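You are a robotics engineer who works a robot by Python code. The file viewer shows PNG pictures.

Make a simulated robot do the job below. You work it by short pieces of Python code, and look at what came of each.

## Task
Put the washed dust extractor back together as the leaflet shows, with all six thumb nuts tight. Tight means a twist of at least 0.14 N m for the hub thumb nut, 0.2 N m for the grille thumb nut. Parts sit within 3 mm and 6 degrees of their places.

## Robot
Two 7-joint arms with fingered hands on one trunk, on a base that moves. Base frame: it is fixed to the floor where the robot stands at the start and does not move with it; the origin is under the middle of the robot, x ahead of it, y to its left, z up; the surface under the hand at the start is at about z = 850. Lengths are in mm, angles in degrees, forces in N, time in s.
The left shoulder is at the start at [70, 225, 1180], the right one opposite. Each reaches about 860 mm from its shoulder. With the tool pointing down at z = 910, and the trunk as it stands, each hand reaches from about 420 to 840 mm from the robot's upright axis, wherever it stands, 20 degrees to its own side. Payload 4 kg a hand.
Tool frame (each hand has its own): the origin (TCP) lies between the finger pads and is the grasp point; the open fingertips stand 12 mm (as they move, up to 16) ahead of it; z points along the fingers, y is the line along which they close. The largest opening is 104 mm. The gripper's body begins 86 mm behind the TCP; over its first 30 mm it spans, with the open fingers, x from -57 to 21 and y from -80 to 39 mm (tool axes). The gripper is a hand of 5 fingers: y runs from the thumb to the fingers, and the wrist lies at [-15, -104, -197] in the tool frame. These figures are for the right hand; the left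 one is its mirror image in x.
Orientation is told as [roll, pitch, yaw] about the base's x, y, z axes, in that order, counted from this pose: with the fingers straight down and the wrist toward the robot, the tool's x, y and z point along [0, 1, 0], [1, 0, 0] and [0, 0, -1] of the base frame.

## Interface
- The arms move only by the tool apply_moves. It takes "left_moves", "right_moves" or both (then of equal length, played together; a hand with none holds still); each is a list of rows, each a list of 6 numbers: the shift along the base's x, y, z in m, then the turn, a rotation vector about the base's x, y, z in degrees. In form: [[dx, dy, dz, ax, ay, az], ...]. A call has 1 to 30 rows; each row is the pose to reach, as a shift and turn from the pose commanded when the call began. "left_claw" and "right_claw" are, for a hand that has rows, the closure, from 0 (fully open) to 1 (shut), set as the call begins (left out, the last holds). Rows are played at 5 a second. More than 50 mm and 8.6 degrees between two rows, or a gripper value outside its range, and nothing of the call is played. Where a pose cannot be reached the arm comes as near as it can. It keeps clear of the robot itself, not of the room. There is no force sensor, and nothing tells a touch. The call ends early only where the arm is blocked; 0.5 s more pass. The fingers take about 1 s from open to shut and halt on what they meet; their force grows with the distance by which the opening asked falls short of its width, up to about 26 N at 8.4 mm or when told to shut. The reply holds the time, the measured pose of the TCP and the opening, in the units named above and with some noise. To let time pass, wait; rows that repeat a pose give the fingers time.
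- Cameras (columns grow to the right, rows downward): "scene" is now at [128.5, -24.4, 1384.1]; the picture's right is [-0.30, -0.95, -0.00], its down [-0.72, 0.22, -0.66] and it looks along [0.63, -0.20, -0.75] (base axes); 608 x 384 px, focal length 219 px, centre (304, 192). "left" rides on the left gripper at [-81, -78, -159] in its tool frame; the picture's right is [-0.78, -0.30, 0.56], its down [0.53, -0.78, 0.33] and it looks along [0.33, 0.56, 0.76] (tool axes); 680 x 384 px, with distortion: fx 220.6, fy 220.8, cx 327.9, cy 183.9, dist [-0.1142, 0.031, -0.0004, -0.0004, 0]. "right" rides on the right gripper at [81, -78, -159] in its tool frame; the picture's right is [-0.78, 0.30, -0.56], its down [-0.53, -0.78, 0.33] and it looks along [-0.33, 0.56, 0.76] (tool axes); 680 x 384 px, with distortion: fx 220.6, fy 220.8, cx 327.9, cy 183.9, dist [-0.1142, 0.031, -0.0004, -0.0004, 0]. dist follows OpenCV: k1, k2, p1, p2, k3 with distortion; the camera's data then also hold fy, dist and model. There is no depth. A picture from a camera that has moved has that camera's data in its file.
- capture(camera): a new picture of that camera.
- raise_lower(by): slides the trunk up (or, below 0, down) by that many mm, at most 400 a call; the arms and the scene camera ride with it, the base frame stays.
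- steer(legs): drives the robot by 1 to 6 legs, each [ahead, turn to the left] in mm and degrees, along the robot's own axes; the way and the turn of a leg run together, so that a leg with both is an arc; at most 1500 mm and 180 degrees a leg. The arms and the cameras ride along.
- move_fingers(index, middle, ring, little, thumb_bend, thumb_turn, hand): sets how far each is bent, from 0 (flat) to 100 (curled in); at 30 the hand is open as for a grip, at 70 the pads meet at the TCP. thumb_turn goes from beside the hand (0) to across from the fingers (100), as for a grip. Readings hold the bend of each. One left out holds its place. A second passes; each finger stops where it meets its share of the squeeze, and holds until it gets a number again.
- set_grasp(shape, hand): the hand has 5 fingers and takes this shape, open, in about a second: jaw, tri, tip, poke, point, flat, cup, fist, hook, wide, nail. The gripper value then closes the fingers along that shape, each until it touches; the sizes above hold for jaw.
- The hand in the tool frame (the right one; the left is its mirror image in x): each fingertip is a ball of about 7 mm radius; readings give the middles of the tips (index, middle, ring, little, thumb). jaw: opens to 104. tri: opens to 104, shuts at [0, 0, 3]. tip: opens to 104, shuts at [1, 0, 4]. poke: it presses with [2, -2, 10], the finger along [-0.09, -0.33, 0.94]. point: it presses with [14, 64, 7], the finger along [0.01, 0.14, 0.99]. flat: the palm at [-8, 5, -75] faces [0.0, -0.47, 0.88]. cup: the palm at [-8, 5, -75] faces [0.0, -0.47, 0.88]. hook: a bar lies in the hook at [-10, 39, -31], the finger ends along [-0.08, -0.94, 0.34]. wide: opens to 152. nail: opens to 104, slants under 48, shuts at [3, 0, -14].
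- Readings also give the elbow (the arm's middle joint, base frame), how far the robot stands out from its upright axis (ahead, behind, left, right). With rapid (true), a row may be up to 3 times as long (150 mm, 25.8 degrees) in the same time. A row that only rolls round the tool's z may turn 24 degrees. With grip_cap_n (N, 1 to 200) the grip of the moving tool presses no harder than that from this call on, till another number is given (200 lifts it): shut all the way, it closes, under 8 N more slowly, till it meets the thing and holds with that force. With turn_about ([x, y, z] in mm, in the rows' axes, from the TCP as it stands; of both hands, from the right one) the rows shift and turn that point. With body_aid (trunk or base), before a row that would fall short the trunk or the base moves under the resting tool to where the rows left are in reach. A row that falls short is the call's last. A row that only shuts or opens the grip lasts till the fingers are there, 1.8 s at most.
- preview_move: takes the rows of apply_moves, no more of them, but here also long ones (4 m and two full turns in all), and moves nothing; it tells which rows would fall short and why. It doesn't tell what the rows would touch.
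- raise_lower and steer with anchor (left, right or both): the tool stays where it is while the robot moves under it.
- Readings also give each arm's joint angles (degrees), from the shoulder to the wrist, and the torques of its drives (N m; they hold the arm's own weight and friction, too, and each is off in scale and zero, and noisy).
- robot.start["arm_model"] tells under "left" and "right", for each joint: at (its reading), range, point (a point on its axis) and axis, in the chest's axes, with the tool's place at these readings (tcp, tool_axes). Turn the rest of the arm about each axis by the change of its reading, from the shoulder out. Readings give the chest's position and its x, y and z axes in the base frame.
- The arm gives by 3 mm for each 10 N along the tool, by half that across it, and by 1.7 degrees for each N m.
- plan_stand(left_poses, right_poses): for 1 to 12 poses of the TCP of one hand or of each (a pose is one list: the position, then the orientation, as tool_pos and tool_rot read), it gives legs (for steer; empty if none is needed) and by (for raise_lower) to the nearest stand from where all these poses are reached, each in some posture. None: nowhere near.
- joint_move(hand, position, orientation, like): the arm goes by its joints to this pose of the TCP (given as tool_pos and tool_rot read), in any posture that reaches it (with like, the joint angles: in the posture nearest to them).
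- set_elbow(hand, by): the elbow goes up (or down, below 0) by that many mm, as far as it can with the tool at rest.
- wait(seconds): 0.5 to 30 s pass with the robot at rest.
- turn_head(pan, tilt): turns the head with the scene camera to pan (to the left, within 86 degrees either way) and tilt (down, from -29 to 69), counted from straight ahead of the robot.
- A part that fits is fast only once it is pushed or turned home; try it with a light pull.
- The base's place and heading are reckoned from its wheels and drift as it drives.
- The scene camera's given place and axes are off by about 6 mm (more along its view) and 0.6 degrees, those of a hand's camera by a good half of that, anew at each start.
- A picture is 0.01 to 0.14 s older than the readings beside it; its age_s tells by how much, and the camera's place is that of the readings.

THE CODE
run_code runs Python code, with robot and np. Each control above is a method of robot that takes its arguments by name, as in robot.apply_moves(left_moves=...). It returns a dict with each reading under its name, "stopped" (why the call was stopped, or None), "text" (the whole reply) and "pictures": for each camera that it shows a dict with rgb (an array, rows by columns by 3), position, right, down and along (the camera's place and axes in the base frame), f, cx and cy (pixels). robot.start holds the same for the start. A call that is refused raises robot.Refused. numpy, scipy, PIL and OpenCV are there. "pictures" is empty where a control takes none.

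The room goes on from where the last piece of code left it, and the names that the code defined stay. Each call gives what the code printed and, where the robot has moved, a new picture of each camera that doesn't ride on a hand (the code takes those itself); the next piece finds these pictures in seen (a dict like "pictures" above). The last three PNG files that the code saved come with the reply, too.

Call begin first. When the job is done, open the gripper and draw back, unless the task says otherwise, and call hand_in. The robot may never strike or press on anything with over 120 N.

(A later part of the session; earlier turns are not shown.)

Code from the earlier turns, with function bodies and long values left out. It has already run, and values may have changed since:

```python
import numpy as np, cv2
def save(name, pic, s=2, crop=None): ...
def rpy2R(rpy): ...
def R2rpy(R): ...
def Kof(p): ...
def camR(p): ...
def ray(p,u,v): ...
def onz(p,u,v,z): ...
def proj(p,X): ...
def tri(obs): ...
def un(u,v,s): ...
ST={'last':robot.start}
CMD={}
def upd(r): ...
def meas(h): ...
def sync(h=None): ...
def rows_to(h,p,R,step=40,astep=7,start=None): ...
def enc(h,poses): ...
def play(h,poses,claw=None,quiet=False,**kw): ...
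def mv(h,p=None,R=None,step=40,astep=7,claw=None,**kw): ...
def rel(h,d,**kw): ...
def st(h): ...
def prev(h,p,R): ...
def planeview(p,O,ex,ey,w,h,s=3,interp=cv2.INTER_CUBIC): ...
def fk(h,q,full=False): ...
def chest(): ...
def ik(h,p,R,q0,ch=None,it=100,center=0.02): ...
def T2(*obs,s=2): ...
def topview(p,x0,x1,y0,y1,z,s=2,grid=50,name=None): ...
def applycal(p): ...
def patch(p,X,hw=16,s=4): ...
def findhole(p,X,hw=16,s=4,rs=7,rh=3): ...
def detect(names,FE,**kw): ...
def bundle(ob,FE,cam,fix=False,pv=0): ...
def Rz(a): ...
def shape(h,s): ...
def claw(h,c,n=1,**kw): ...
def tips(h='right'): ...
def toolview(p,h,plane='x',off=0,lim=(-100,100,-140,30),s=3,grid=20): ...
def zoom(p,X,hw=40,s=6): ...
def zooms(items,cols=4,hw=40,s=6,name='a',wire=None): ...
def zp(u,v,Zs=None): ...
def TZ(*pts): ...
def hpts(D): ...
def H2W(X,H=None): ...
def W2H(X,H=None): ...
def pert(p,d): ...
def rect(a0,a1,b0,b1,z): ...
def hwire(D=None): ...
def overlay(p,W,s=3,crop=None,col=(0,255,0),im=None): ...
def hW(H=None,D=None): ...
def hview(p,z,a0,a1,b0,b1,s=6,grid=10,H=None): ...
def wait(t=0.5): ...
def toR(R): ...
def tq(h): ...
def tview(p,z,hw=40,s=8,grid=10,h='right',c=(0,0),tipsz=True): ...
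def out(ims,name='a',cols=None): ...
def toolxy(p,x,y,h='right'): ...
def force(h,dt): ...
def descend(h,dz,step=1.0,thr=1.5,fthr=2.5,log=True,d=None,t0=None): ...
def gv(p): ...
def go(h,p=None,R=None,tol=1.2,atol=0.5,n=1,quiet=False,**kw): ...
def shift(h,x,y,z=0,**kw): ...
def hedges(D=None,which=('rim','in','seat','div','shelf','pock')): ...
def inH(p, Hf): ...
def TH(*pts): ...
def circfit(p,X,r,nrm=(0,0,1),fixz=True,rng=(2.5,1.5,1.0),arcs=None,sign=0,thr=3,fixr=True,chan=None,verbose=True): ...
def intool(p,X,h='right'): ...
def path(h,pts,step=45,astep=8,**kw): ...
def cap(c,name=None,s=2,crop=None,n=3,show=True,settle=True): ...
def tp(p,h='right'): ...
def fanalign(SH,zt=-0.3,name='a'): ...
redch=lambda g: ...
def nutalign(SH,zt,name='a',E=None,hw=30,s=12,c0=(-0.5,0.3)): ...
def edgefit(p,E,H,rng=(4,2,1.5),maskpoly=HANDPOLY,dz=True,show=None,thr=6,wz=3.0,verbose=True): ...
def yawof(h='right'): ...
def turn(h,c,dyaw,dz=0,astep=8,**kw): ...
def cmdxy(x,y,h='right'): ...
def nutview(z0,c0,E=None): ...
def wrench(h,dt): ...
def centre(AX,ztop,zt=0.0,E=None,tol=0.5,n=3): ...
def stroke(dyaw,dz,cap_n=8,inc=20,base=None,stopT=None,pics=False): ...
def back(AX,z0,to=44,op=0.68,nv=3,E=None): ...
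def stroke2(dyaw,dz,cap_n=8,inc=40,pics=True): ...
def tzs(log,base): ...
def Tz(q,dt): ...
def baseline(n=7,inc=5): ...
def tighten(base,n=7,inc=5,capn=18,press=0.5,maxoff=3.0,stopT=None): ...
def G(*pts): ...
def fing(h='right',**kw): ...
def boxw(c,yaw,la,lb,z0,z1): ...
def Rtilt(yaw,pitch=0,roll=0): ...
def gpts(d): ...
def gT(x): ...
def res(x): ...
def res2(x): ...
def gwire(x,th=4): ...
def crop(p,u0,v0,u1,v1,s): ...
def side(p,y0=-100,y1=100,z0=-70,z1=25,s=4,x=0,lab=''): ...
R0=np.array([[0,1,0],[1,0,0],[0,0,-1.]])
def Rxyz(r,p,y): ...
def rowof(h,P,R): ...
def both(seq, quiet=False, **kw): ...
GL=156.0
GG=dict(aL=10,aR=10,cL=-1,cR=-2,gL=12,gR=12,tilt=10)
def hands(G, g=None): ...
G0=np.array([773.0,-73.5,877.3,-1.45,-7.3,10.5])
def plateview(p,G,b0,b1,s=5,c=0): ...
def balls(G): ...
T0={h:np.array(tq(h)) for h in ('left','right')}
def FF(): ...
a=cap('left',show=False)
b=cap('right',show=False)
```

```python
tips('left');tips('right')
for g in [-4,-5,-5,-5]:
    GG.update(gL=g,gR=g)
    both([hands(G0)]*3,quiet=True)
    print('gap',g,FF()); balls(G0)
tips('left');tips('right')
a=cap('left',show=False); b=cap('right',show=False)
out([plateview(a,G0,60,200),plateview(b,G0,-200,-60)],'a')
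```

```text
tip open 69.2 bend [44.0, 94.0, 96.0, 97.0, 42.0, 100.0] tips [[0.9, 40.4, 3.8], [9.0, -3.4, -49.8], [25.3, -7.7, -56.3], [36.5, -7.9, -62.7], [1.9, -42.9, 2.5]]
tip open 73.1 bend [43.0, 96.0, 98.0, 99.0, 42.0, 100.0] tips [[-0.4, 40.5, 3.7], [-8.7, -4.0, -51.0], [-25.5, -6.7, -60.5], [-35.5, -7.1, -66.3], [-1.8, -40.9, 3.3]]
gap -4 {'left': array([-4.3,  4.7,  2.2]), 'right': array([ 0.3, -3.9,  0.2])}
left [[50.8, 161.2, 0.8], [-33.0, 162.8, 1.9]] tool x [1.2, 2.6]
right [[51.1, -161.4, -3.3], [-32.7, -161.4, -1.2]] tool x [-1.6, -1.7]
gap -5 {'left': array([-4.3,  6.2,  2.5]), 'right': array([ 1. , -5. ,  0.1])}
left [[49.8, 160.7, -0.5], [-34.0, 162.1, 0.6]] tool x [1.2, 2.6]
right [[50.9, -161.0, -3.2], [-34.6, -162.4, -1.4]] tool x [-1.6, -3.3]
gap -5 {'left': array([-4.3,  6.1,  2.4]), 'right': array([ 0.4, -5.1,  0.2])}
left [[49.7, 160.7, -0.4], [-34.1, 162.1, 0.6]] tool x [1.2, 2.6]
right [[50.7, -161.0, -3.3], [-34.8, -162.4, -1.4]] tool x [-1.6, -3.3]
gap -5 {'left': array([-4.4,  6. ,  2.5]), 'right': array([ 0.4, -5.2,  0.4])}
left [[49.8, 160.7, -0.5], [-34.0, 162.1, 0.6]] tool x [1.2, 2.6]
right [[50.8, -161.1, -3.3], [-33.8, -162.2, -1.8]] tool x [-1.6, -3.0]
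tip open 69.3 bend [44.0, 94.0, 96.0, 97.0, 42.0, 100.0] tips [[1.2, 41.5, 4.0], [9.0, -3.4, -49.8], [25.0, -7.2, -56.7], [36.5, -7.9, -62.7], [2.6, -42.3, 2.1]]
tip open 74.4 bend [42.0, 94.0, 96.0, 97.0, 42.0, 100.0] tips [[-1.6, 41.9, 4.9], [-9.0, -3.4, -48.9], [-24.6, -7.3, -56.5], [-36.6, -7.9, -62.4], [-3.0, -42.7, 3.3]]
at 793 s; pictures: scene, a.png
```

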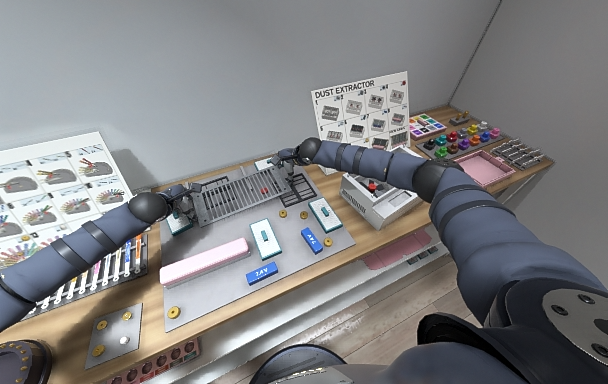

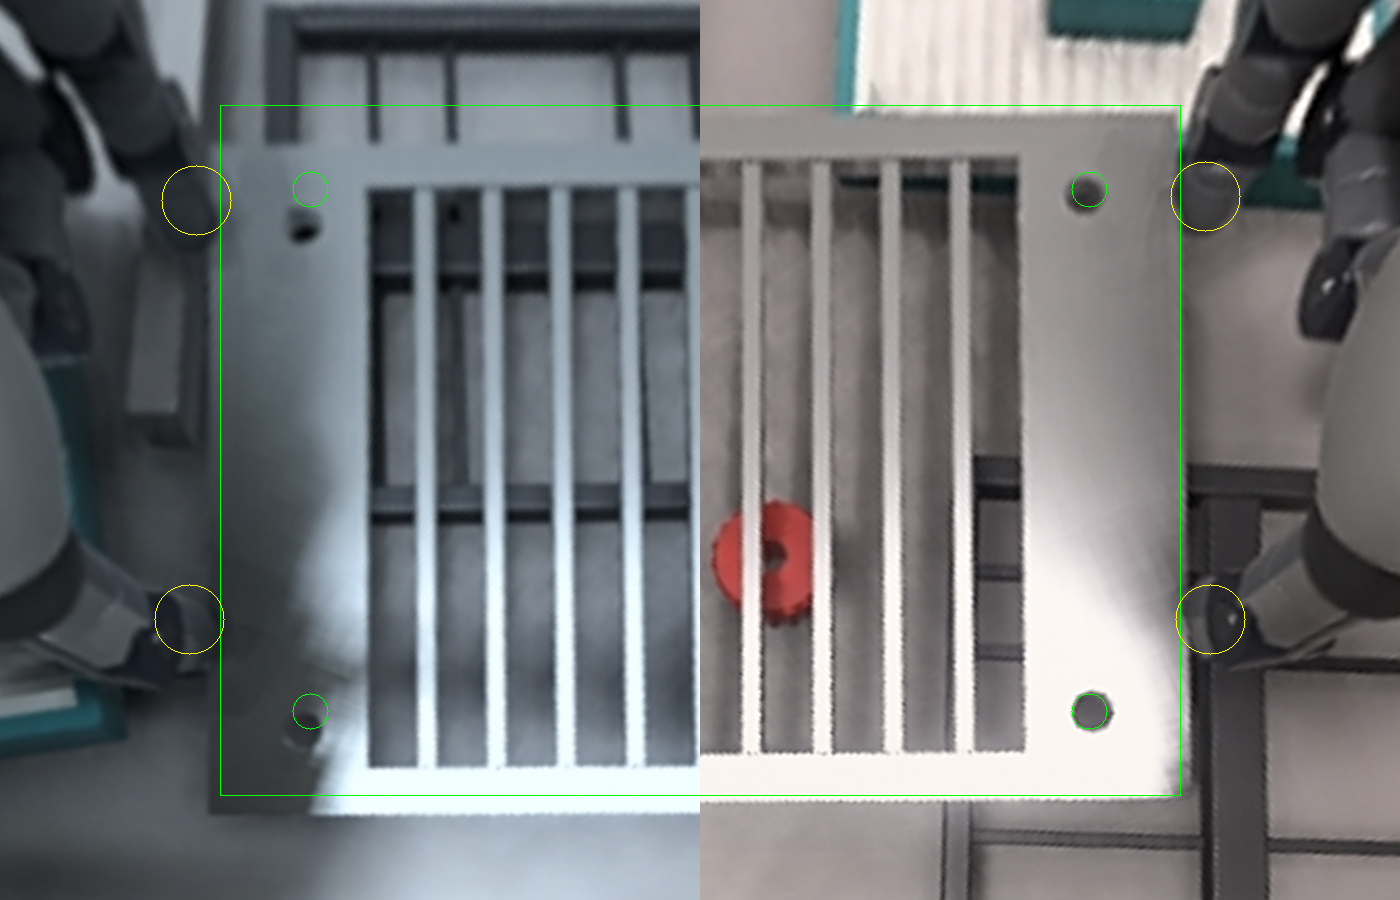

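```python
GG.update(gL=-6,gR=-6)
both([hands(G0)]*2,quiet=True)
a0=cap('left',show=False); b0=cap('right',show=False)
G1=G0+[0,0,12,0,0,0]
both([hands(G0+[0,0,z,0,0,0]) for z in (2,4,7,10,12,12)])
print(FF()); balls(G1)
a1=cap('left',show=False); b1=cap('right',show=False)
out([plateview(a0,G0,90,190,s=4),plateview(b0,G0,-190,-90,s=4),plateview(a1,G1,90,190,s=4),plateview(b1,G1,-190,-90,s=4)],'a')
```

```text
left t 795.9 pos [753.5  81.7 887.4] rot [-11.3  -7.4  10.5] err [-0.6 -1.6 -2.3] aerr [ 0.2 -0.1  0. ] open 77.3 q [ 58.  43. -74.  95.  28. -58.  77.]
right t 795.9 pos [ 811.1 -226.9  894.6] rot [ 8.3 -7.1 10.3] err [ 0.2 -0.2 -0.2] aerr [-0.3  0.2 -0.2] open 77.6 q [ 69.  32. -82.  75.  49. -42.  47.]
{'left': array([-1.2, -0.2, -3.2]), 'right': array([-0.9,  0.1,  0.3])}
left [[53.6, 155.2, -3.7], [-36.6, 155.2, -2.4]] tool x [-0.2, -0.4]
right [[54.9, -157.0, -3.3], [-34.3, -157.6, -1.9]] tool x [0.4, -0.3]
at 797 s; pictures: scene, a.png
```

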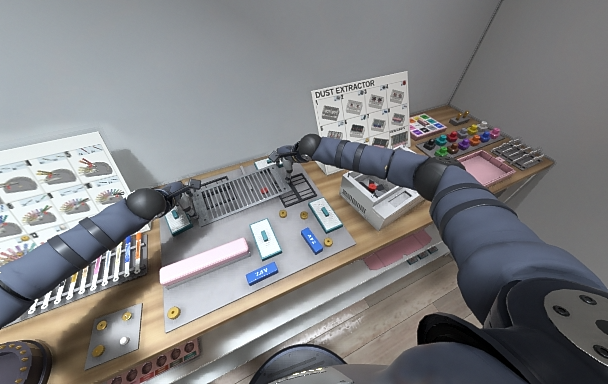

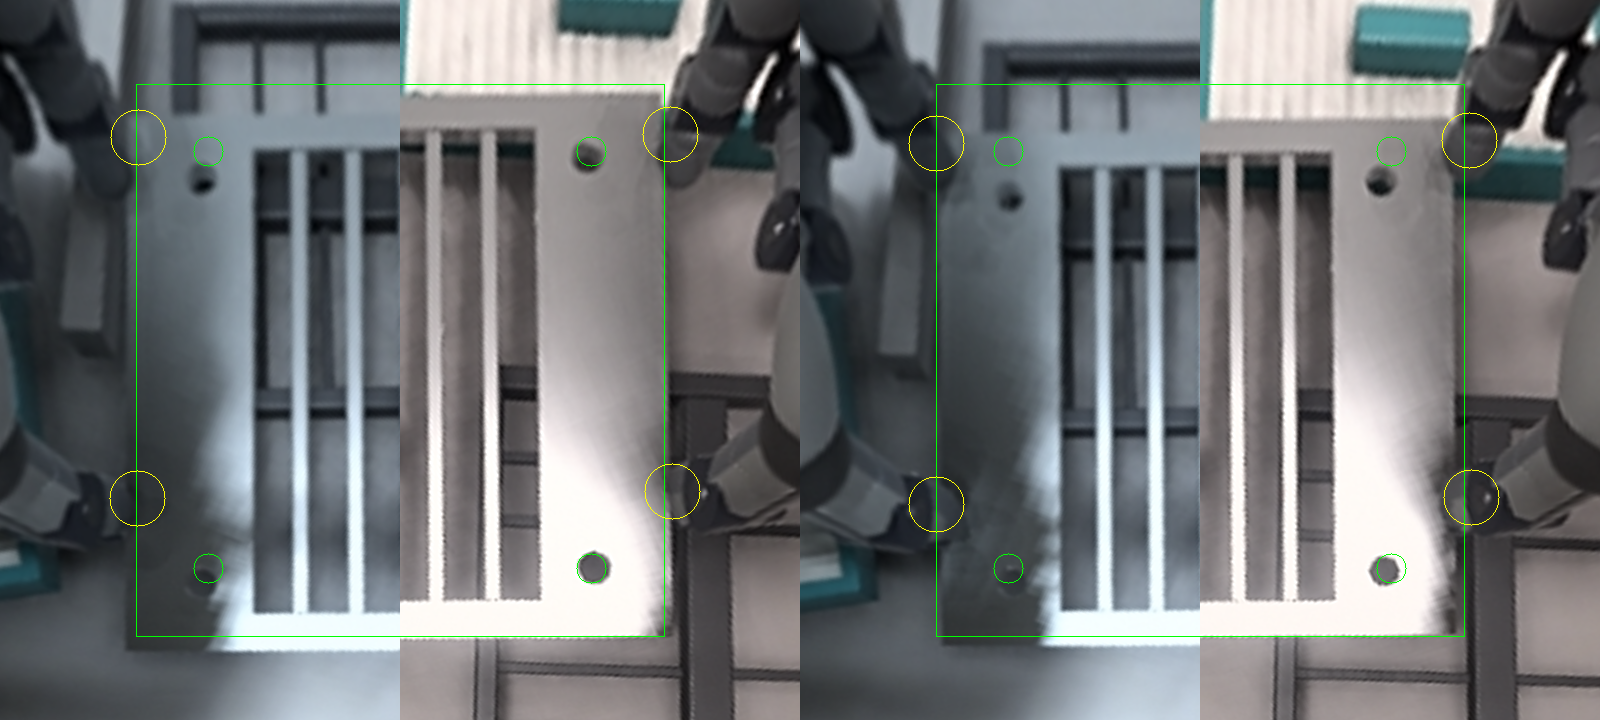

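```python
GG.update(gL=5,gR=5)
both([hands(G0+[0,0,z,0,0,0]) for z in (16,22,25)],quiet=True)
def hands(G,g=None):
    g=g or GG
    Rp=Rxyz(*G[3:6]); t=np.array(G[:3],float); o=[]
    for s,a,c,gap,pp in ((1,g['aL'],g['cL'],g['gL'],g.get('pL',0)),(-1,g['aR'],g['cR'],g['gR'],g.get('pR',0))):
        Rh=Rp@Rxyz(0,pp,0)@Rxyz(-s*g['tilt'],0,0)@R0
        m=t+Rp@np.array([a,s*(GL+7+gap),c])
        o.append((m-3.5*Rh[:,2],Rh))
    return tuple(o)
claw('left',0.86,2); claw('right',0.58,2)
GG.update(aL=-14,aR=26,cL=-3.5,cR=-6.5,pL=7.3,pR=0,tilt=15,gL=5,gR=5)
Hh=hands(G0+[0,0,25,0,0,0])
mv('left',*Hh[0]); mv('right',*Hh[1])
both([hands(G0+[0,0,z,0,0,0]) for z in (18,12,8,8)])
balls(G0)
a=cap('left',show=False); b=cap('right',show=False)
out([plateview(a,G0,60,200),plateview(b,G0,-200,-60)],'a')
```

```text
left t 802.1 pos [730.1  89.2 895.4] rot [-16.6   0.   10.7] err [ 0.6 -1.  -0.8] aerr [-0.2 -0.   0.4] open 14.7 q [ 58.  48. -71.  98.  41. -57.  73.]
right t 802.8 pos [ 830.5 -236.5  906.6] rot [13.5 -7.4 10.5] err [ 1.5 -1.6 -0.2] aerr [-0.  -0.1 -0. ] open 43.2 q [ 70.  32. -82.  69.  62. -37.  37.]
left t 804.1 pos [729.1  89.6 878.5] rot [-16.5   0.1  10.6] err [-0.4 -0.6 -0.7] aerr [-0.1  0.1  0.3] open 14.7 q [ 57.  47. -73.  96.  39. -54.  74.]
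right t 804.1 pos [ 830.1 -235.3  891.3] rot [13.4 -7.4 10.5] err [ 1.1 -0.4  1.5] aerr [-0.1 -0.1 -0. ] open 43.2 q [ 69.  31. -82.  68.  61. -35.  37.]
left [[0.3, 165.8, 2.0], [-28.7, 166.8, 6.1]] tool x [-1.5, -0.5]
right [[57.0, -169.0, 1.4], [-1.7, -169.4, 2.9]] tool x [-0.6, -0.5]
at 805 s; pictures: scene, a.png
```

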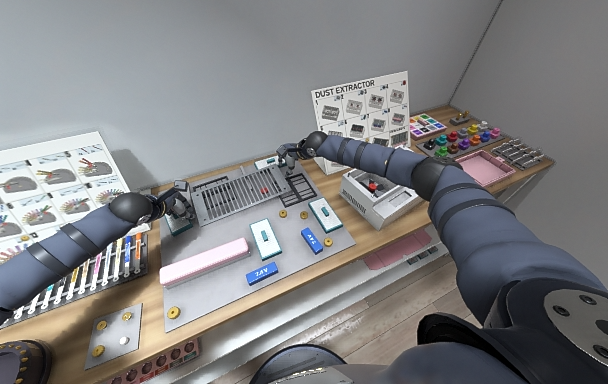

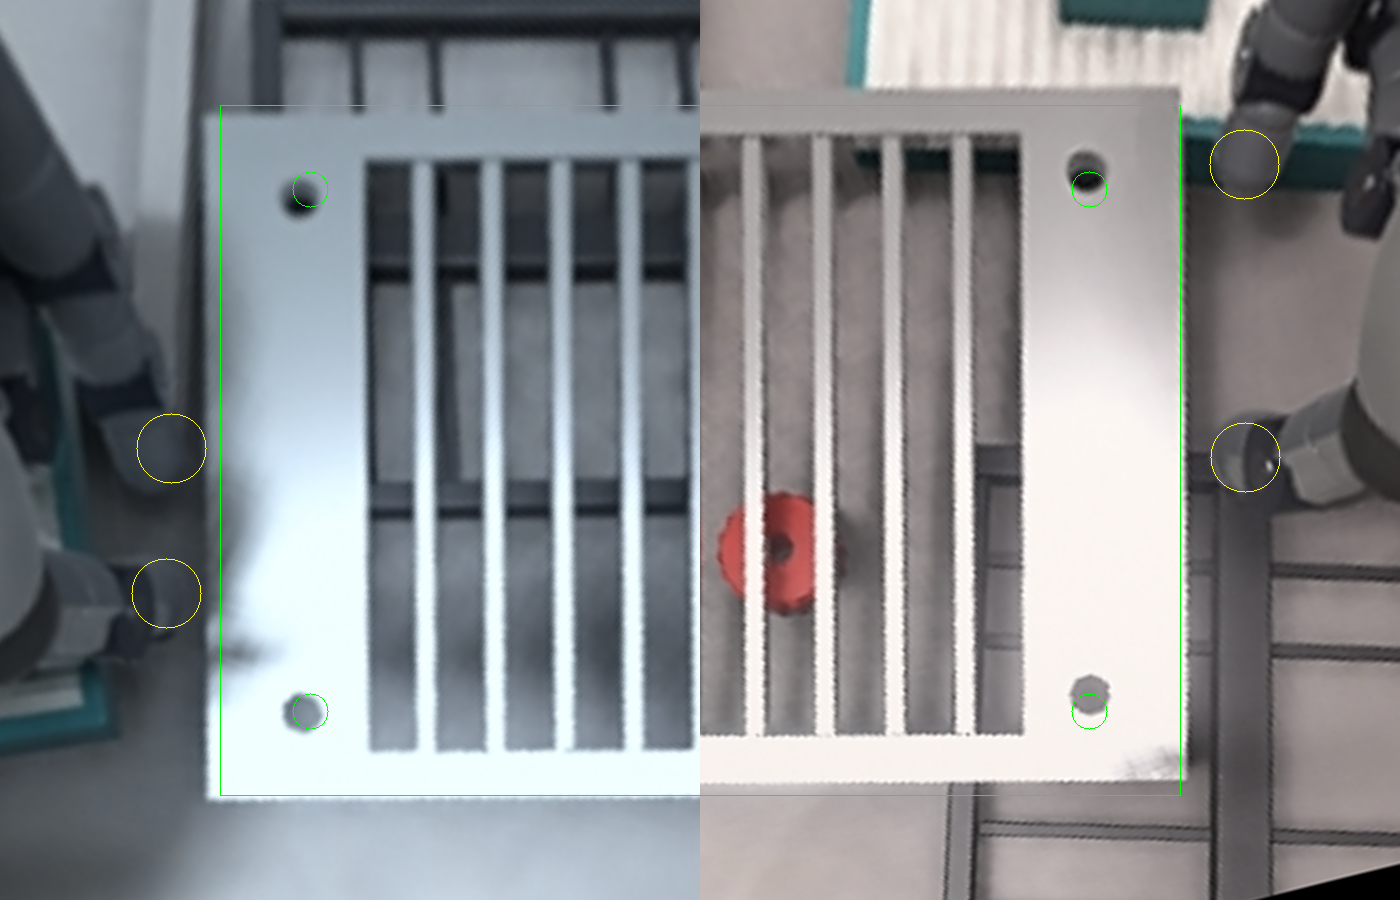

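```python
print(descend('left',12,step=1.5,thr=5,fthr=3.5))
print(descend('right',10.5,step=1.5,thr=5,fthr=3.5))
balls(G0)
print(CMD['left'][0]-hands(G0)[0][0],CMD['right'][0]-hands(G0)[1][0])
```

```text
p [729.4  90.1 877. ] e [ 0.3  0.7 -0.3] F [-1.3  0.5  1. ] op 14.7
p [730.7  88.  874.7] e [ 1.6 -1.4 -1.1] F [-1.1  0.5  0.9] op 14.7
p [730.   89.8 872.7] e [ 0.9  0.4 -1.6] F [-0.6  0.3  0.7] op 14.8
p [729.   89.2 872.1] e [-0.1 -0.2 -0.7] F [ 1.5 -0.7 -1.1] op 14.8
p [729.1  88.2 870.1] e [ 0.  -1.2 -1.2] F [ 1.6 -0.6  0.5] op 13.6
p [728.8  88.  870. ] e [-0.3 -1.4  0.2] F [ 0.2 -0.5  2.9] op 14.3
p [728.8  88.  869.9] e [-0.3 -1.4  1.6] F [-1.4  0.7  5.4] op 14.4
contact at [728.8  88.  869.9] F [-1.4  0.7  5.4] e [-0.3 -1.4  1.6]
True
p [ 829.2 -236.4  888.4] e [-0.5 -1.1 -1.9] F [-0.1 -0.3  0.2] op 43.2
p [ 829.  -235.5  888.1] e [-0.7 -0.2 -0.7] F [ 0.7 -0.1 -0.4] op 43.2
p [ 827.8 -233.8  885.6] e [-1.9  1.5 -1.7] F [ 0.  -0.1 -0.1] op 43.2
p [ 829.2 -236.1  884.1] e [-0.5 -0.8 -1.7] F [-0.5 -0.3  0.4] op 43.2
p [ 829.1 -235.5  882.8] e [-0.6 -0.2 -1.5] F [-0.2  0.1  0.1] op 43.2
p [ 829.2 -235.   882.4] e [-0.5  0.3 -0.4] F [1.6 0.2 1.5] op 42.9
p [ 828.5 -235.2  882.2] e [-1.2  0.1  0.9] F [-0.1 -0.5  3.7] op 43.0
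contact at [ 828.5 -235.2  882.2] F [-0.1 -0.5  3.7] e [-1.2  0.1  0.9]
True
left [[-0.5, 168.2, -5.7], [-29.5, 167.4, -2.0]] tool x [0.6, 0.0]
right [[54.3, -168.4, -7.4], [-4.4, -168.8, -5.9]] tool x [-0.6, -0.5]
[ 0.   0.  -2.5] [ 0.   0.  -2.5]
at 813 s; pictures: scene
```

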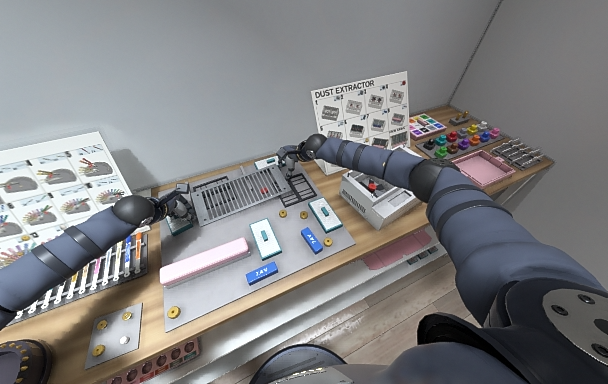

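```python
both([hands(G0)]*2,quiet=True)
T0={h:np.array(tq(h)) for h in ('left','right')}
for g in [2,0,-2,-4,-6,-8,-9]:
    GG.update(gL=g,gR=g)
    both([hands(G0)]*2,quiet=True)
    print('gap',g,FF()); balls(G0)
a0=cap('left',show=False); b0=cap('right',show=False)
v0=[plateview(a0,G0,90,190,s=4),plateview(b0,G0,-190,-90,s=4)]
G1=G0+[0,0,10,0,0,0]
both([hands(G0+[0,0,z,0,0,0]) for z in (2,4,7,10,10)])
print(FF()); balls(G1)
a1=cap('left',show=False); b1=cap('right',show=False)
out(v0+[plateview(a1,G1,90,190,s=4),plateview(b1,G1,-190,-90,s=4)],'a')
```

```text
gap 2 {'left': array([-2.8,  3.2,  2.1]), 'right': array([-0.1, -0.2, -0.2])}
left [[-0.6, 167.4, -5.4], [-30.9, 167.8, -1.1]] tool x [0.4, 0.9]
right [[53.7, -165.2, -7.3], [-5.0, -165.5, -5.9]] tool x [-0.6, -0.5]
gap 0 {'left': array([-2.9,  3.5,  1.6]), 'right': array([-0.2, -1.3, -0.4])}
left [[0.1, 163.9, -4.8], [-32.4, 163.7, -0.5]] tool x [0.4, 0.3]
right [[55.3, -162.1, -6.7], [-3.4, -162.4, -5.2]] tool x [-0.6, -0.5]
gap -2 {'left': array([ 0.2,  4.3, -2.2]), 'right': array([ 1.8, -2.5, -0.7])}
left [[-7.9, 159.2, -4.4], [-20.5, 161.6, -1.0]] tool x [-2.1, -0.2]
right [[55.4, -161.8, -6.9], [-1.2, -163.2, -6.4]] tool x [-0.6, -1.8]
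gap -4 {'left': array([-0.8,  6.6, -1.2]), 'right': array([ 1.2, -6.8,  0.2])}
left [[-3.0, 159.7, -6.0], [-25.2, 161.7, -2.8]] tool x [-1.4, 0.6]
right [[54.4, -161.3, -5.6], [-3.8, -162.1, -5.2]] tool x [0.4, -0.4]
gap -6 {'left': array([-2.7,  9.5,  0.5]), 'right': array([ 2. , -8.7, -0.5])}
left [[-2.8, 159.6, -5.9], [-25.0, 161.5, -2.6]] tool x [-1.4, 0.6]
right [[54.9, -160.8, -5.2], [-3.6, -161.6, -4.8]] tool x [0.3, -0.4]
gap -8 {'left': array([-3.9, 12.4,  0.8]), 'right': array([  1.9, -12. ,   0.7])}
left [[-3.2, 159.4, -5.6], [-25.4, 161.3, -2.2]] tool x [-1.4, 0.6]
right [[54.4, -160.4, -4.6], [-4.1, -161.0, -4.0]] tool x [0.3, -0.4]
gap -9 {'left': array([-4. , 14. ,  0.6]), 'right': array([  1.8, -13.5,   0.3])}
left [[-3.3, 159.3, -5.6], [-25.5, 161.1, -2.2]] tool x [-1.4, 0.6]
right [[54.8, -160.3, -4.6], [-3.7, -161.0, -3.9]] tool x [0.3, -0.4]
left t 820.7 pos [731.   82.7 877.6] rot [-15.7   0.3  11.2] err [-1.1  6.3 -3.9] aerr [0.7 0.4 0.9] open 14.2 q [ 57.  46. -72.  96.  38. -56.  74.]
right t 820.7 pos [ 827.5 -228.8  891.1] rot [13.  -7.1 10.4] err [ 1.  -7.6 -0.3] aerr [-0.6  0.1 -0.2] open 42.3 q [ 68.  31. -81.  68.  59. -37.  38.]
{'left': array([-2. , 13.5, -4. ]), 'right': array([  3.9, -12.5,  -2.1])}
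left [[-1.4, 158.9, -8.9], [-27.2, 162.6, -5.0]] tool x [-1.8, 2.1]
right [[54.6, -161.2, -7.6], [-4.4, -161.8, -6.7]] tool x [0.4, -0.1]
at 822 s; pictures: scene, a.png
```

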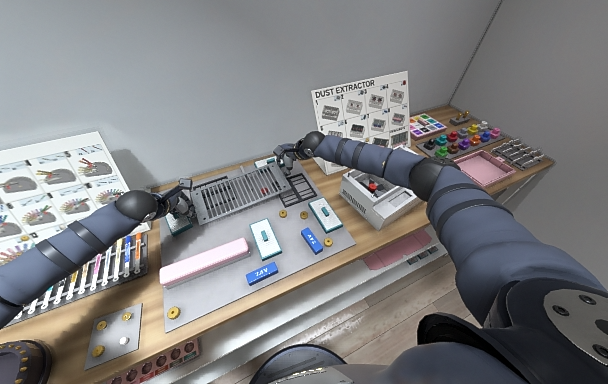

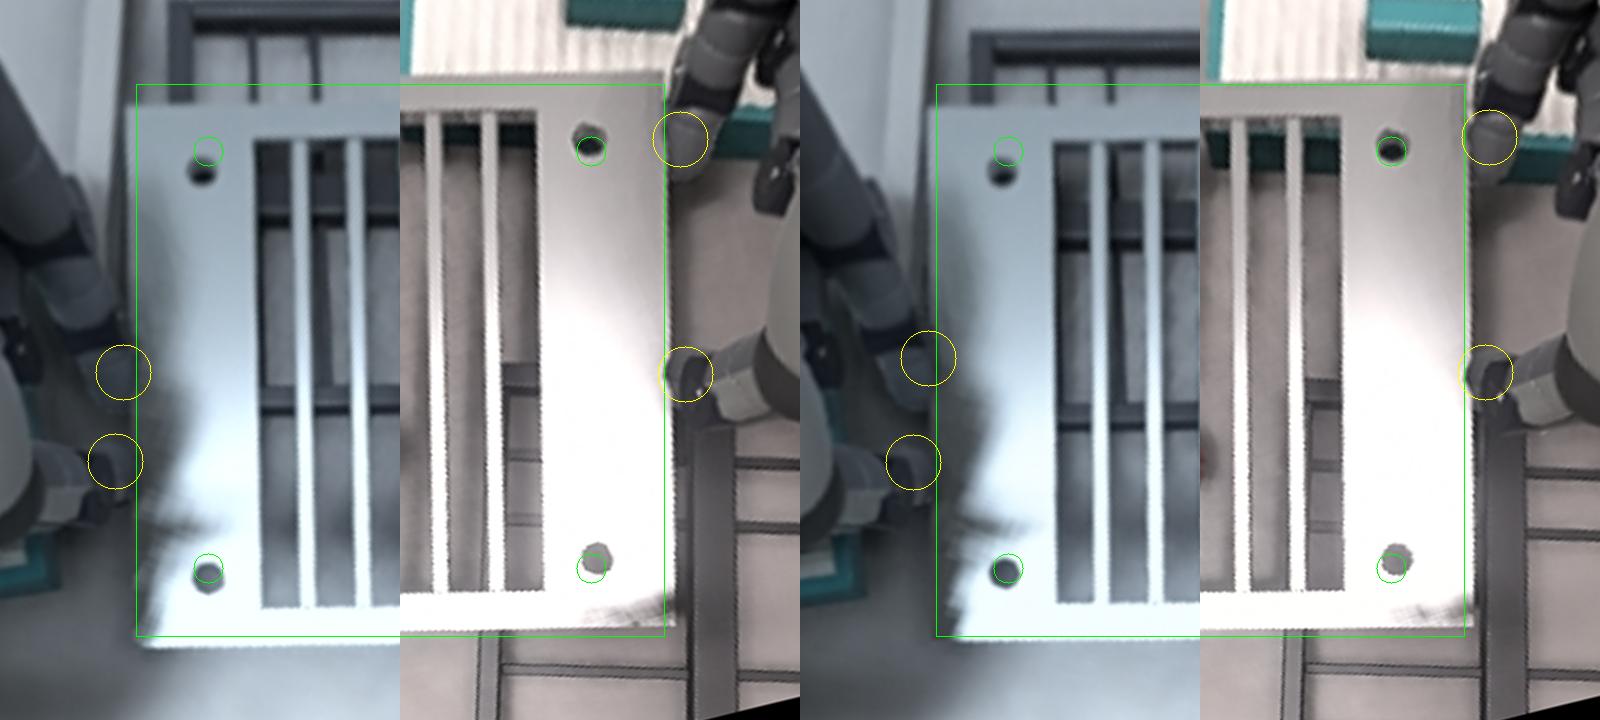

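```python
def gpath(Ga,Gb,step=12,astep=1.5):
    Ga=np.array(Ga,float);Gb=np.array(Gb,float)
    n=int(max(1,np.ceil(max(np.linalg.norm(Gb[:3]-Ga[:3])/step,np.abs(Gb[3:]-Ga[3:]).max()/astep))))
    n+=2
    us=[(1-np.cos(np.pi*k/n))/2*0.4+0.6*k/n for k in range(1,n+1)]
    return [hands(Ga+(Gb-Ga)*u) for u in us]
G2=np.array([768,-73.5,925,0,0,10.0])
both(gpath(G1,G0+[0,0,20,0,0,0],step=6)+gpath(G0+[0,0,20,0,0,0],G2,step=8))
print(FF()); balls(G2)
a2=cap('left',show=False); b2=cap('right',show=False)
out([plateview(a2,G2,90,190,s=4),plateview(b2,G2,-190,-90,s=4)],'a')
```

```text
left t 824.4 pos [726.3  81.  921.5] rot [-14.2   7.4  10.9] err [-1.4  4.3 -3.4] aerr [0.8 0.2 0.8] open 13.8 q [ 63.  45. -70.  95.  51. -66.  68.]
right t 824.4 pos [ 823.2 -226.7  922.2] rot [14.6  0.   9.2] err [ 2.7 -5.2  0.3] aerr [-0.4 -0.1 -0.8] open 41.1 q [ 73.  30. -81.  66.  69. -46.  35.]
{'left': array([-3.2, 12.3, -3.3]), 'right': array([  3.9, -11.3,  -1.9])}
left [[-2.6, 158.7, -9.3], [-27.0, 159.5, -4.2]] tool x [0.2, 0.9]
right [[55.6, -160.8, -5.8], [1.6, -164.6, -6.4]] tool x [-0.7, -5.3]
at 825 s; pictures: scene, a.png
```

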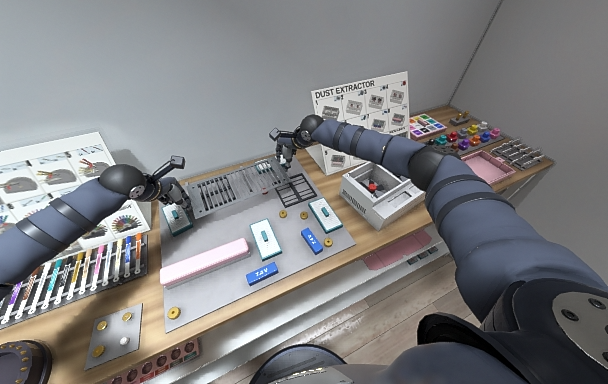

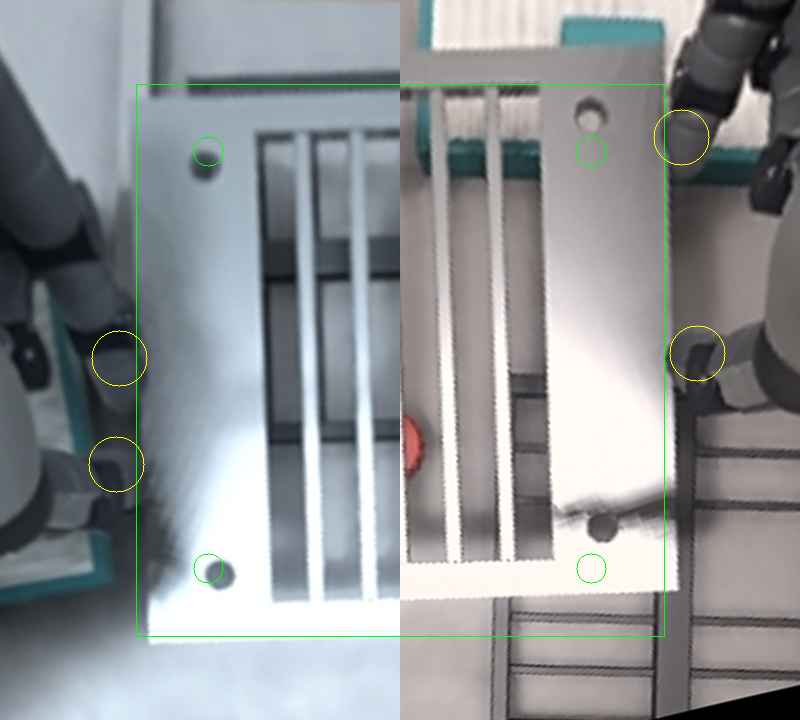

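```python
G3=np.array([610,-50,928,0,0,8.0]); G4=np.array([546,24,925,0,0,6.5])
both(gpath(G2,G3,step=16)+gpath(G3,G4,step=14))
print(FF()); balls(G4)
a2=cap('left','a',s=2); b2=cap('right',show=False)
out([plateview(a2,G4,0,200,s=4),plateview(b2,G4,-200,0,s=4)],'b')
```

```text
left t 830.1 pos [515.2 179.3 923.3] rot [-14.3   7.5   7.5] err [ 0.2  2.9 -1.6] aerr [0.7 0.3 0.9] open 16.2 q [ 49.  86. -72. 135.  48. -52.  75.]
right t 830.1 pos [ 592.4 -132.3  922.6] rot [14.5 -0.2  5.4] err [ 3.  -5.3  0.7] aerr [-0.5 -0.3 -1.1] open 45.3 q [ 64.  37. -84. 120.  33. -72.  86.]
{'left': array([-1.7, 10.4,  2.2]), 'right': array([  5.1, -12.4,   1.2])}
left [[0.6, 157.4, -8.1], [-28.6, 157.0, -2.0]] tool x [0.5, 0.1]
right [[60.1, -161.9, -6.5], [-2.9, -158.4, -5.5]] tool x [-1.8, 0.7]
at 831 s; pictures: scene, a.png, b.png
```

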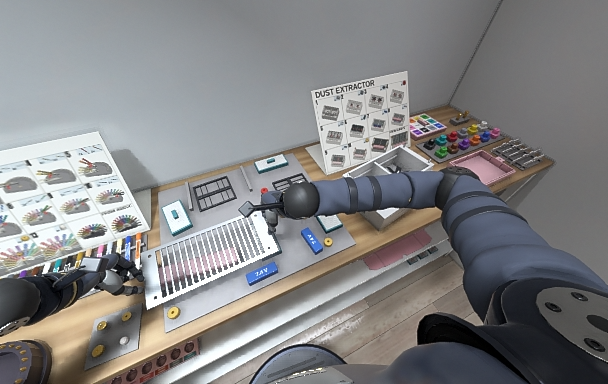

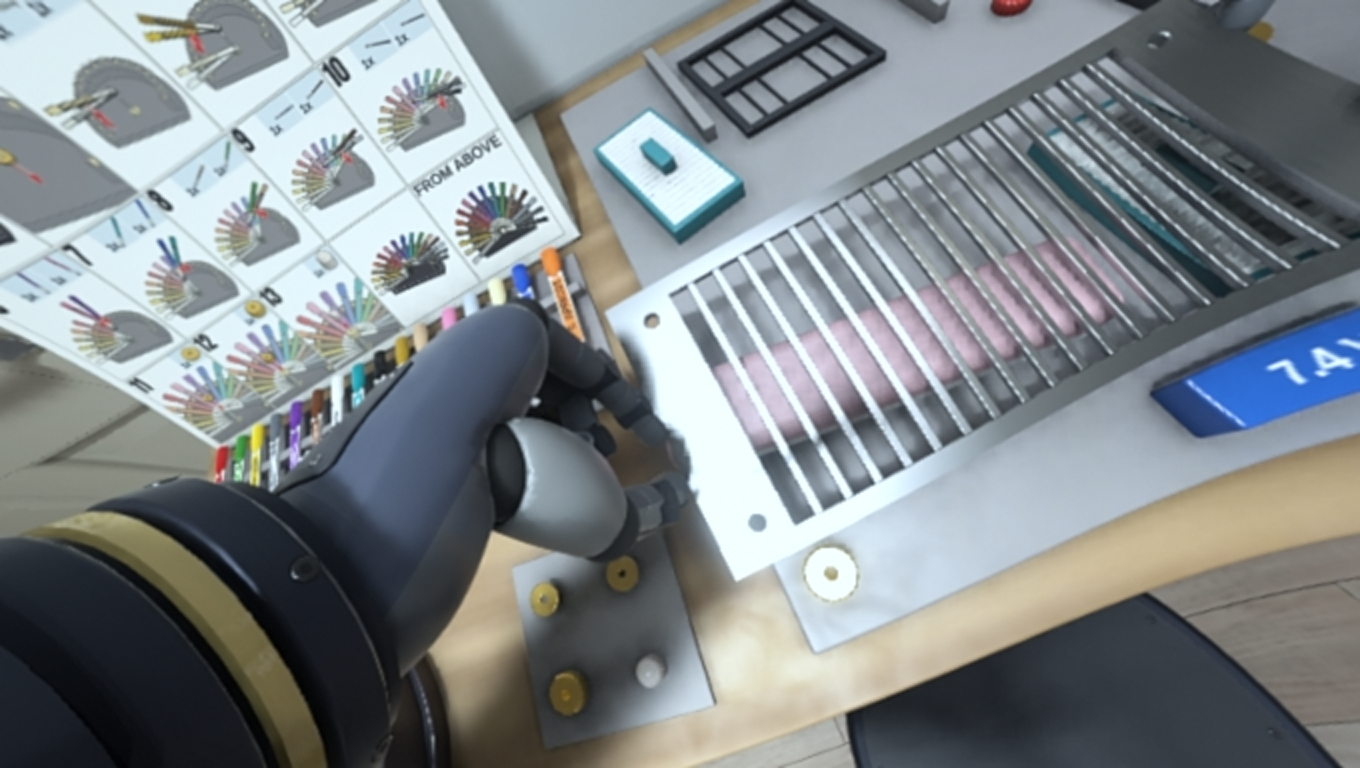

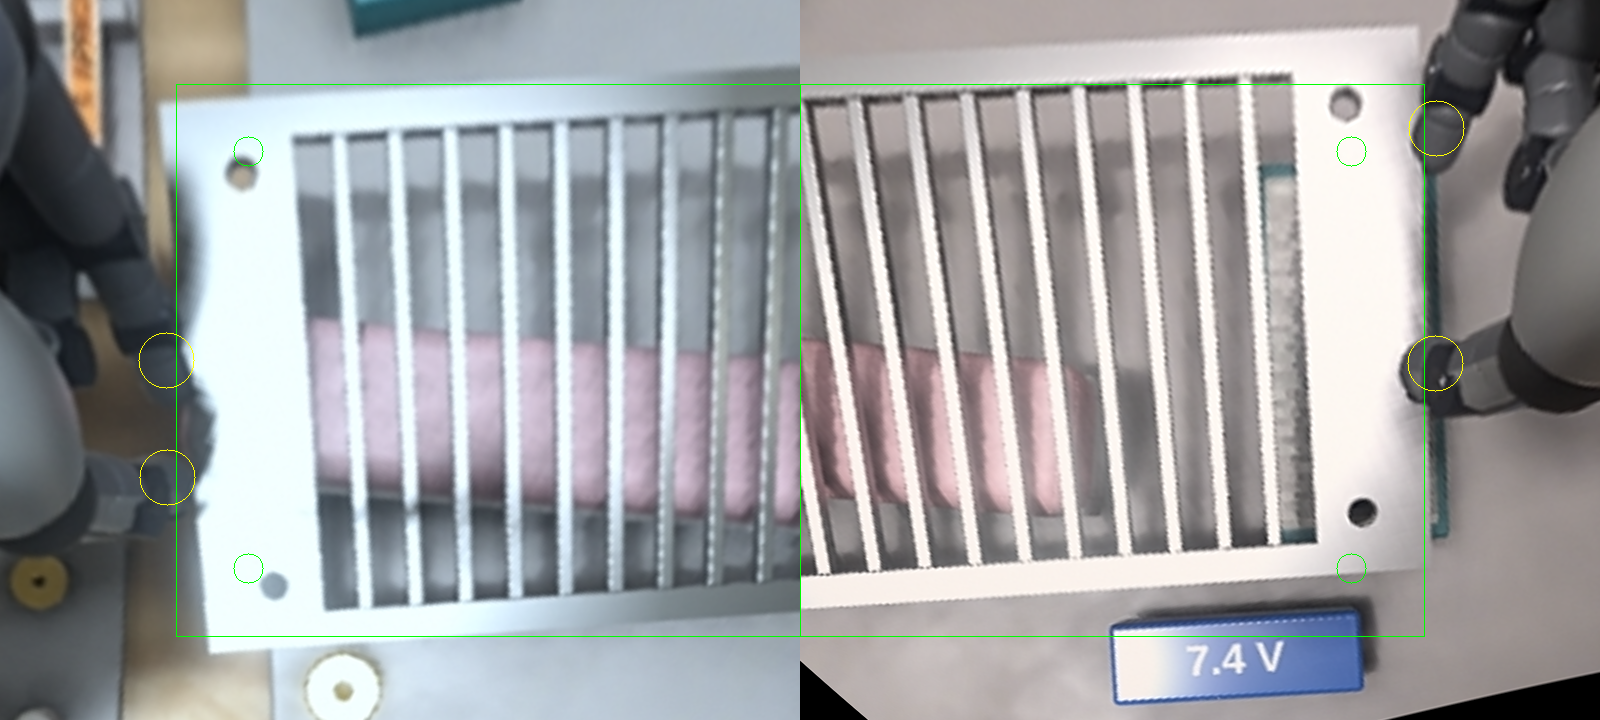

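```python
G5=np.array([537,24,914,0,0,3.5]); G6=np.array([537,24,902,0,0,3.5])
both(gpath(G4,G5,step=8,astep=1.5)+gpath(G5,G6,step=6))
print(FF()); balls(G6)
a2=cap('left','a',s=2); b2=cap('right',show=False)
out([plateview(a2,G6,0,200,s=4),plateview(b2,G6,-200,0,s=4)],'b')
```

```text
left t 833.3 pos [518.2 181.1 913. ] rot [-14.6   5.6   4. ] err [ 4.2  3.3 11.1] aerr [ 0.5 -1.7  0.5] open 16.5 q [ 47.  86. -72. 133.  46. -47.  72.]
right t 833.3 pos [ 570.8 -127.6  902. ] rot [15.  -0.1  3.4] err [-1.6  1.4  3.1] aerr [ 0.  -0.1 -0.1] open 46.4 q [ 61.  36. -86. 122.  27. -73.  92.]
{'left': array([ 8.1,  8.8, 28.5]), 'right': array([1.3, 0.5, 5.9])}
left [[1.6, 156.6, 7.7], [-24.7, 157.3, 10.2]] tool x [-0.8, 0.1]
right [[53.9, -151.9, -4.2], [-8.5, -152.3, -3.5]] tool x [0.4, 0.1]
at 834 s; pictures: scene, a.png, b.png
```

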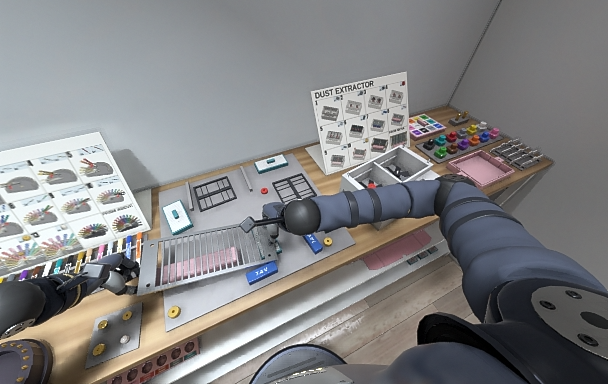

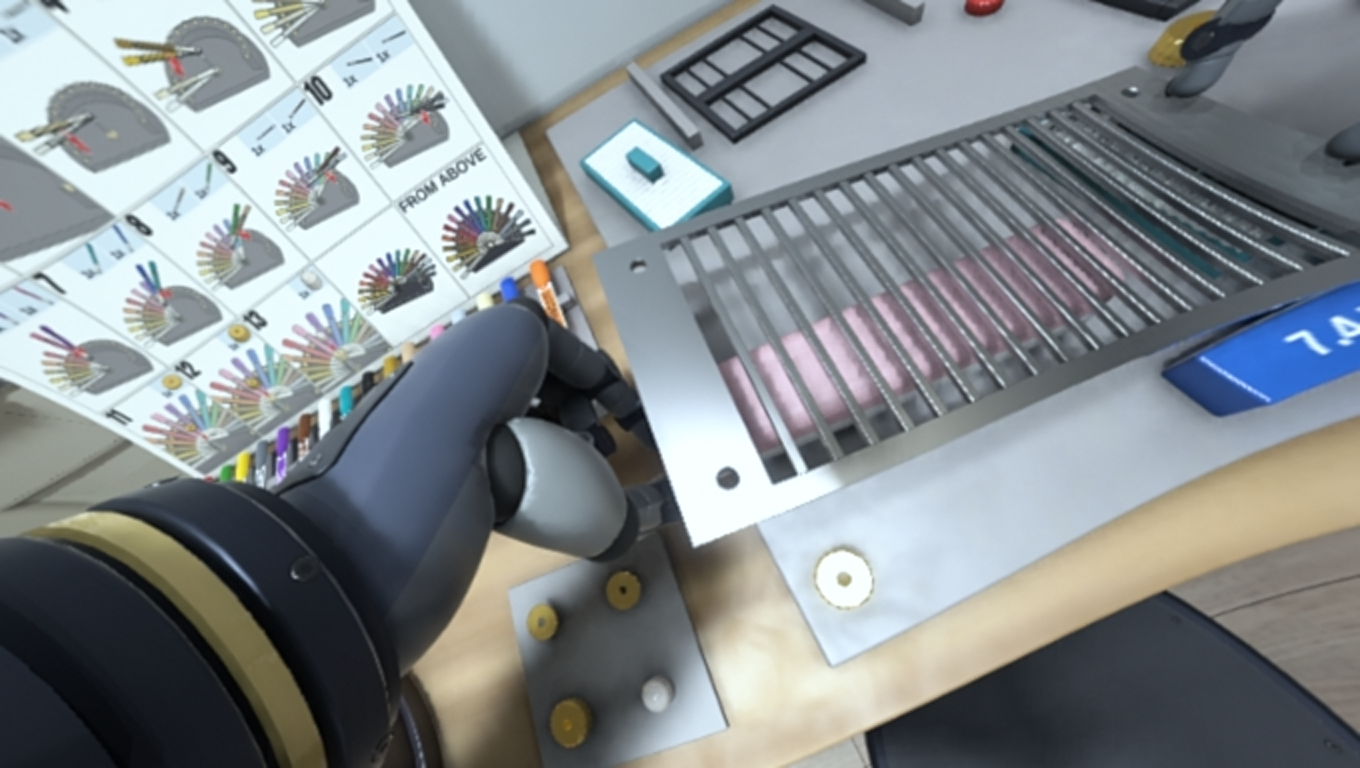

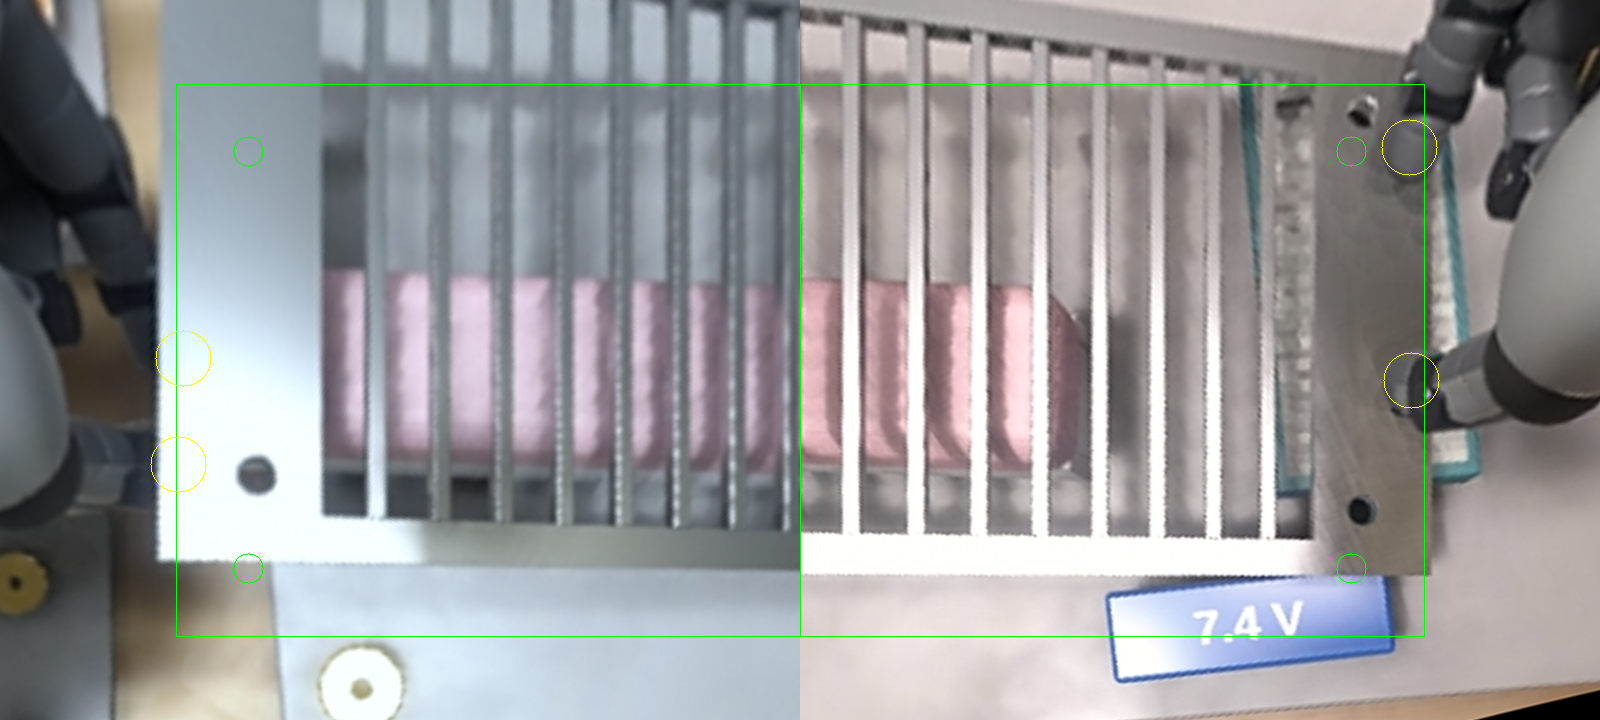

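```python
print('elbow',ST['last']['left_elbow'],ST['last']['chest position'],ST['last']['robot x, y, heading'])
print(ST['last']['text'])
ps=cap('scene',show=False)
rel('left',[0,0,10])
print(FF())
pl=cap('left',show=False)
ps2=cap('scene',show=False)
out([crop(ps,0,200,230,384,4),crop(ps2,0,200,230,384,4)],'a')
```

```text
elbow [223.9, 451.1, 1198.8] [110.4, -99.6, 1225.9] [113.7, -97.8, -0.5]
clock: 834.3
left_tool_pos: [516.9, 179.0, 913.2]
left_tool_rot: [-14.6, 5.5, 4.0]
left_opening: 13.7
left_shape: tip
left_bend: [66.0, 93.0, 95.0, 96.0, 64.0, 100.0]
left_fingertips: [[-0.8, 11.3, 4.5], [8.4, -2.5, -47.1], [26.0, -7.7, -54.8], [35.7, -8.3, -62.6], [0.1, -15.4, 2.4]]
left_joint angles: [47.4, 85.9, -72.4, 133.0, 46.0, -47.1, 71.8]
left_joint torques: [-3.36, 1.8, -3.65, 4.01, 2.11, -0.77, -0.17]
left_elbow: [223.9, 451.1, 1198.8]
right_tool_pos: [570.1, -128.2, 903.1]
right_tool_rot: [14.9, -0.3, 3.5]
right_opening: 42.0
right_shape: tip
right_bend: [52.0, 93.0, 95.0, 96.0, 54.0, 100.0]
right_fingertips: [[0.4, 29.4, 4.5], [-8.9, -3.3, -46.8], [-24.7, -6.8, -55.6], [-35.8, -9.0, -60.8], [0.4, -28.9, 3.1]]
right_joint angles: [61.2, 36.5, -86.5, 122.5, 26.9, -73.4, 91.6]
right_joint torques: [11.13, 0.94, 5.49, 1.86, -0.39, 0.17, -0.09]
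right_elbow: [426.8, -507.9, 1094.1]
trunk travel left (down, up): [-720.0, 220.0]
robot x, y, heading: [113.7, -97.8, -0.5]
stands out: [506.0, 270.0, 621.0, 469.0]
chest position: [110.4, -99.6, 1225.9]
chest axes: [[1.0, -0.0062, 0.0029], [0.0062, 1.0, 0.0003], [-0.0029, -0.0003, 1.0]]
head pan, tilt: [-17.3, 48.9]
left t 835.5 pos [513.  179.5 916.3] rot [-14.7   6.5   4. ] err [-1.   1.7  4.4] aerr [ 0.3 -0.8  0.5] open 15.0 q [ 48.  86. -72. 134.  48. -48.  71.]
{'left': array([ 1. ,  5.4, 15. ]), 'right': array([ 0.4, -1. ,  7. ])}
at 837 s; pictures: scene, a.png
```

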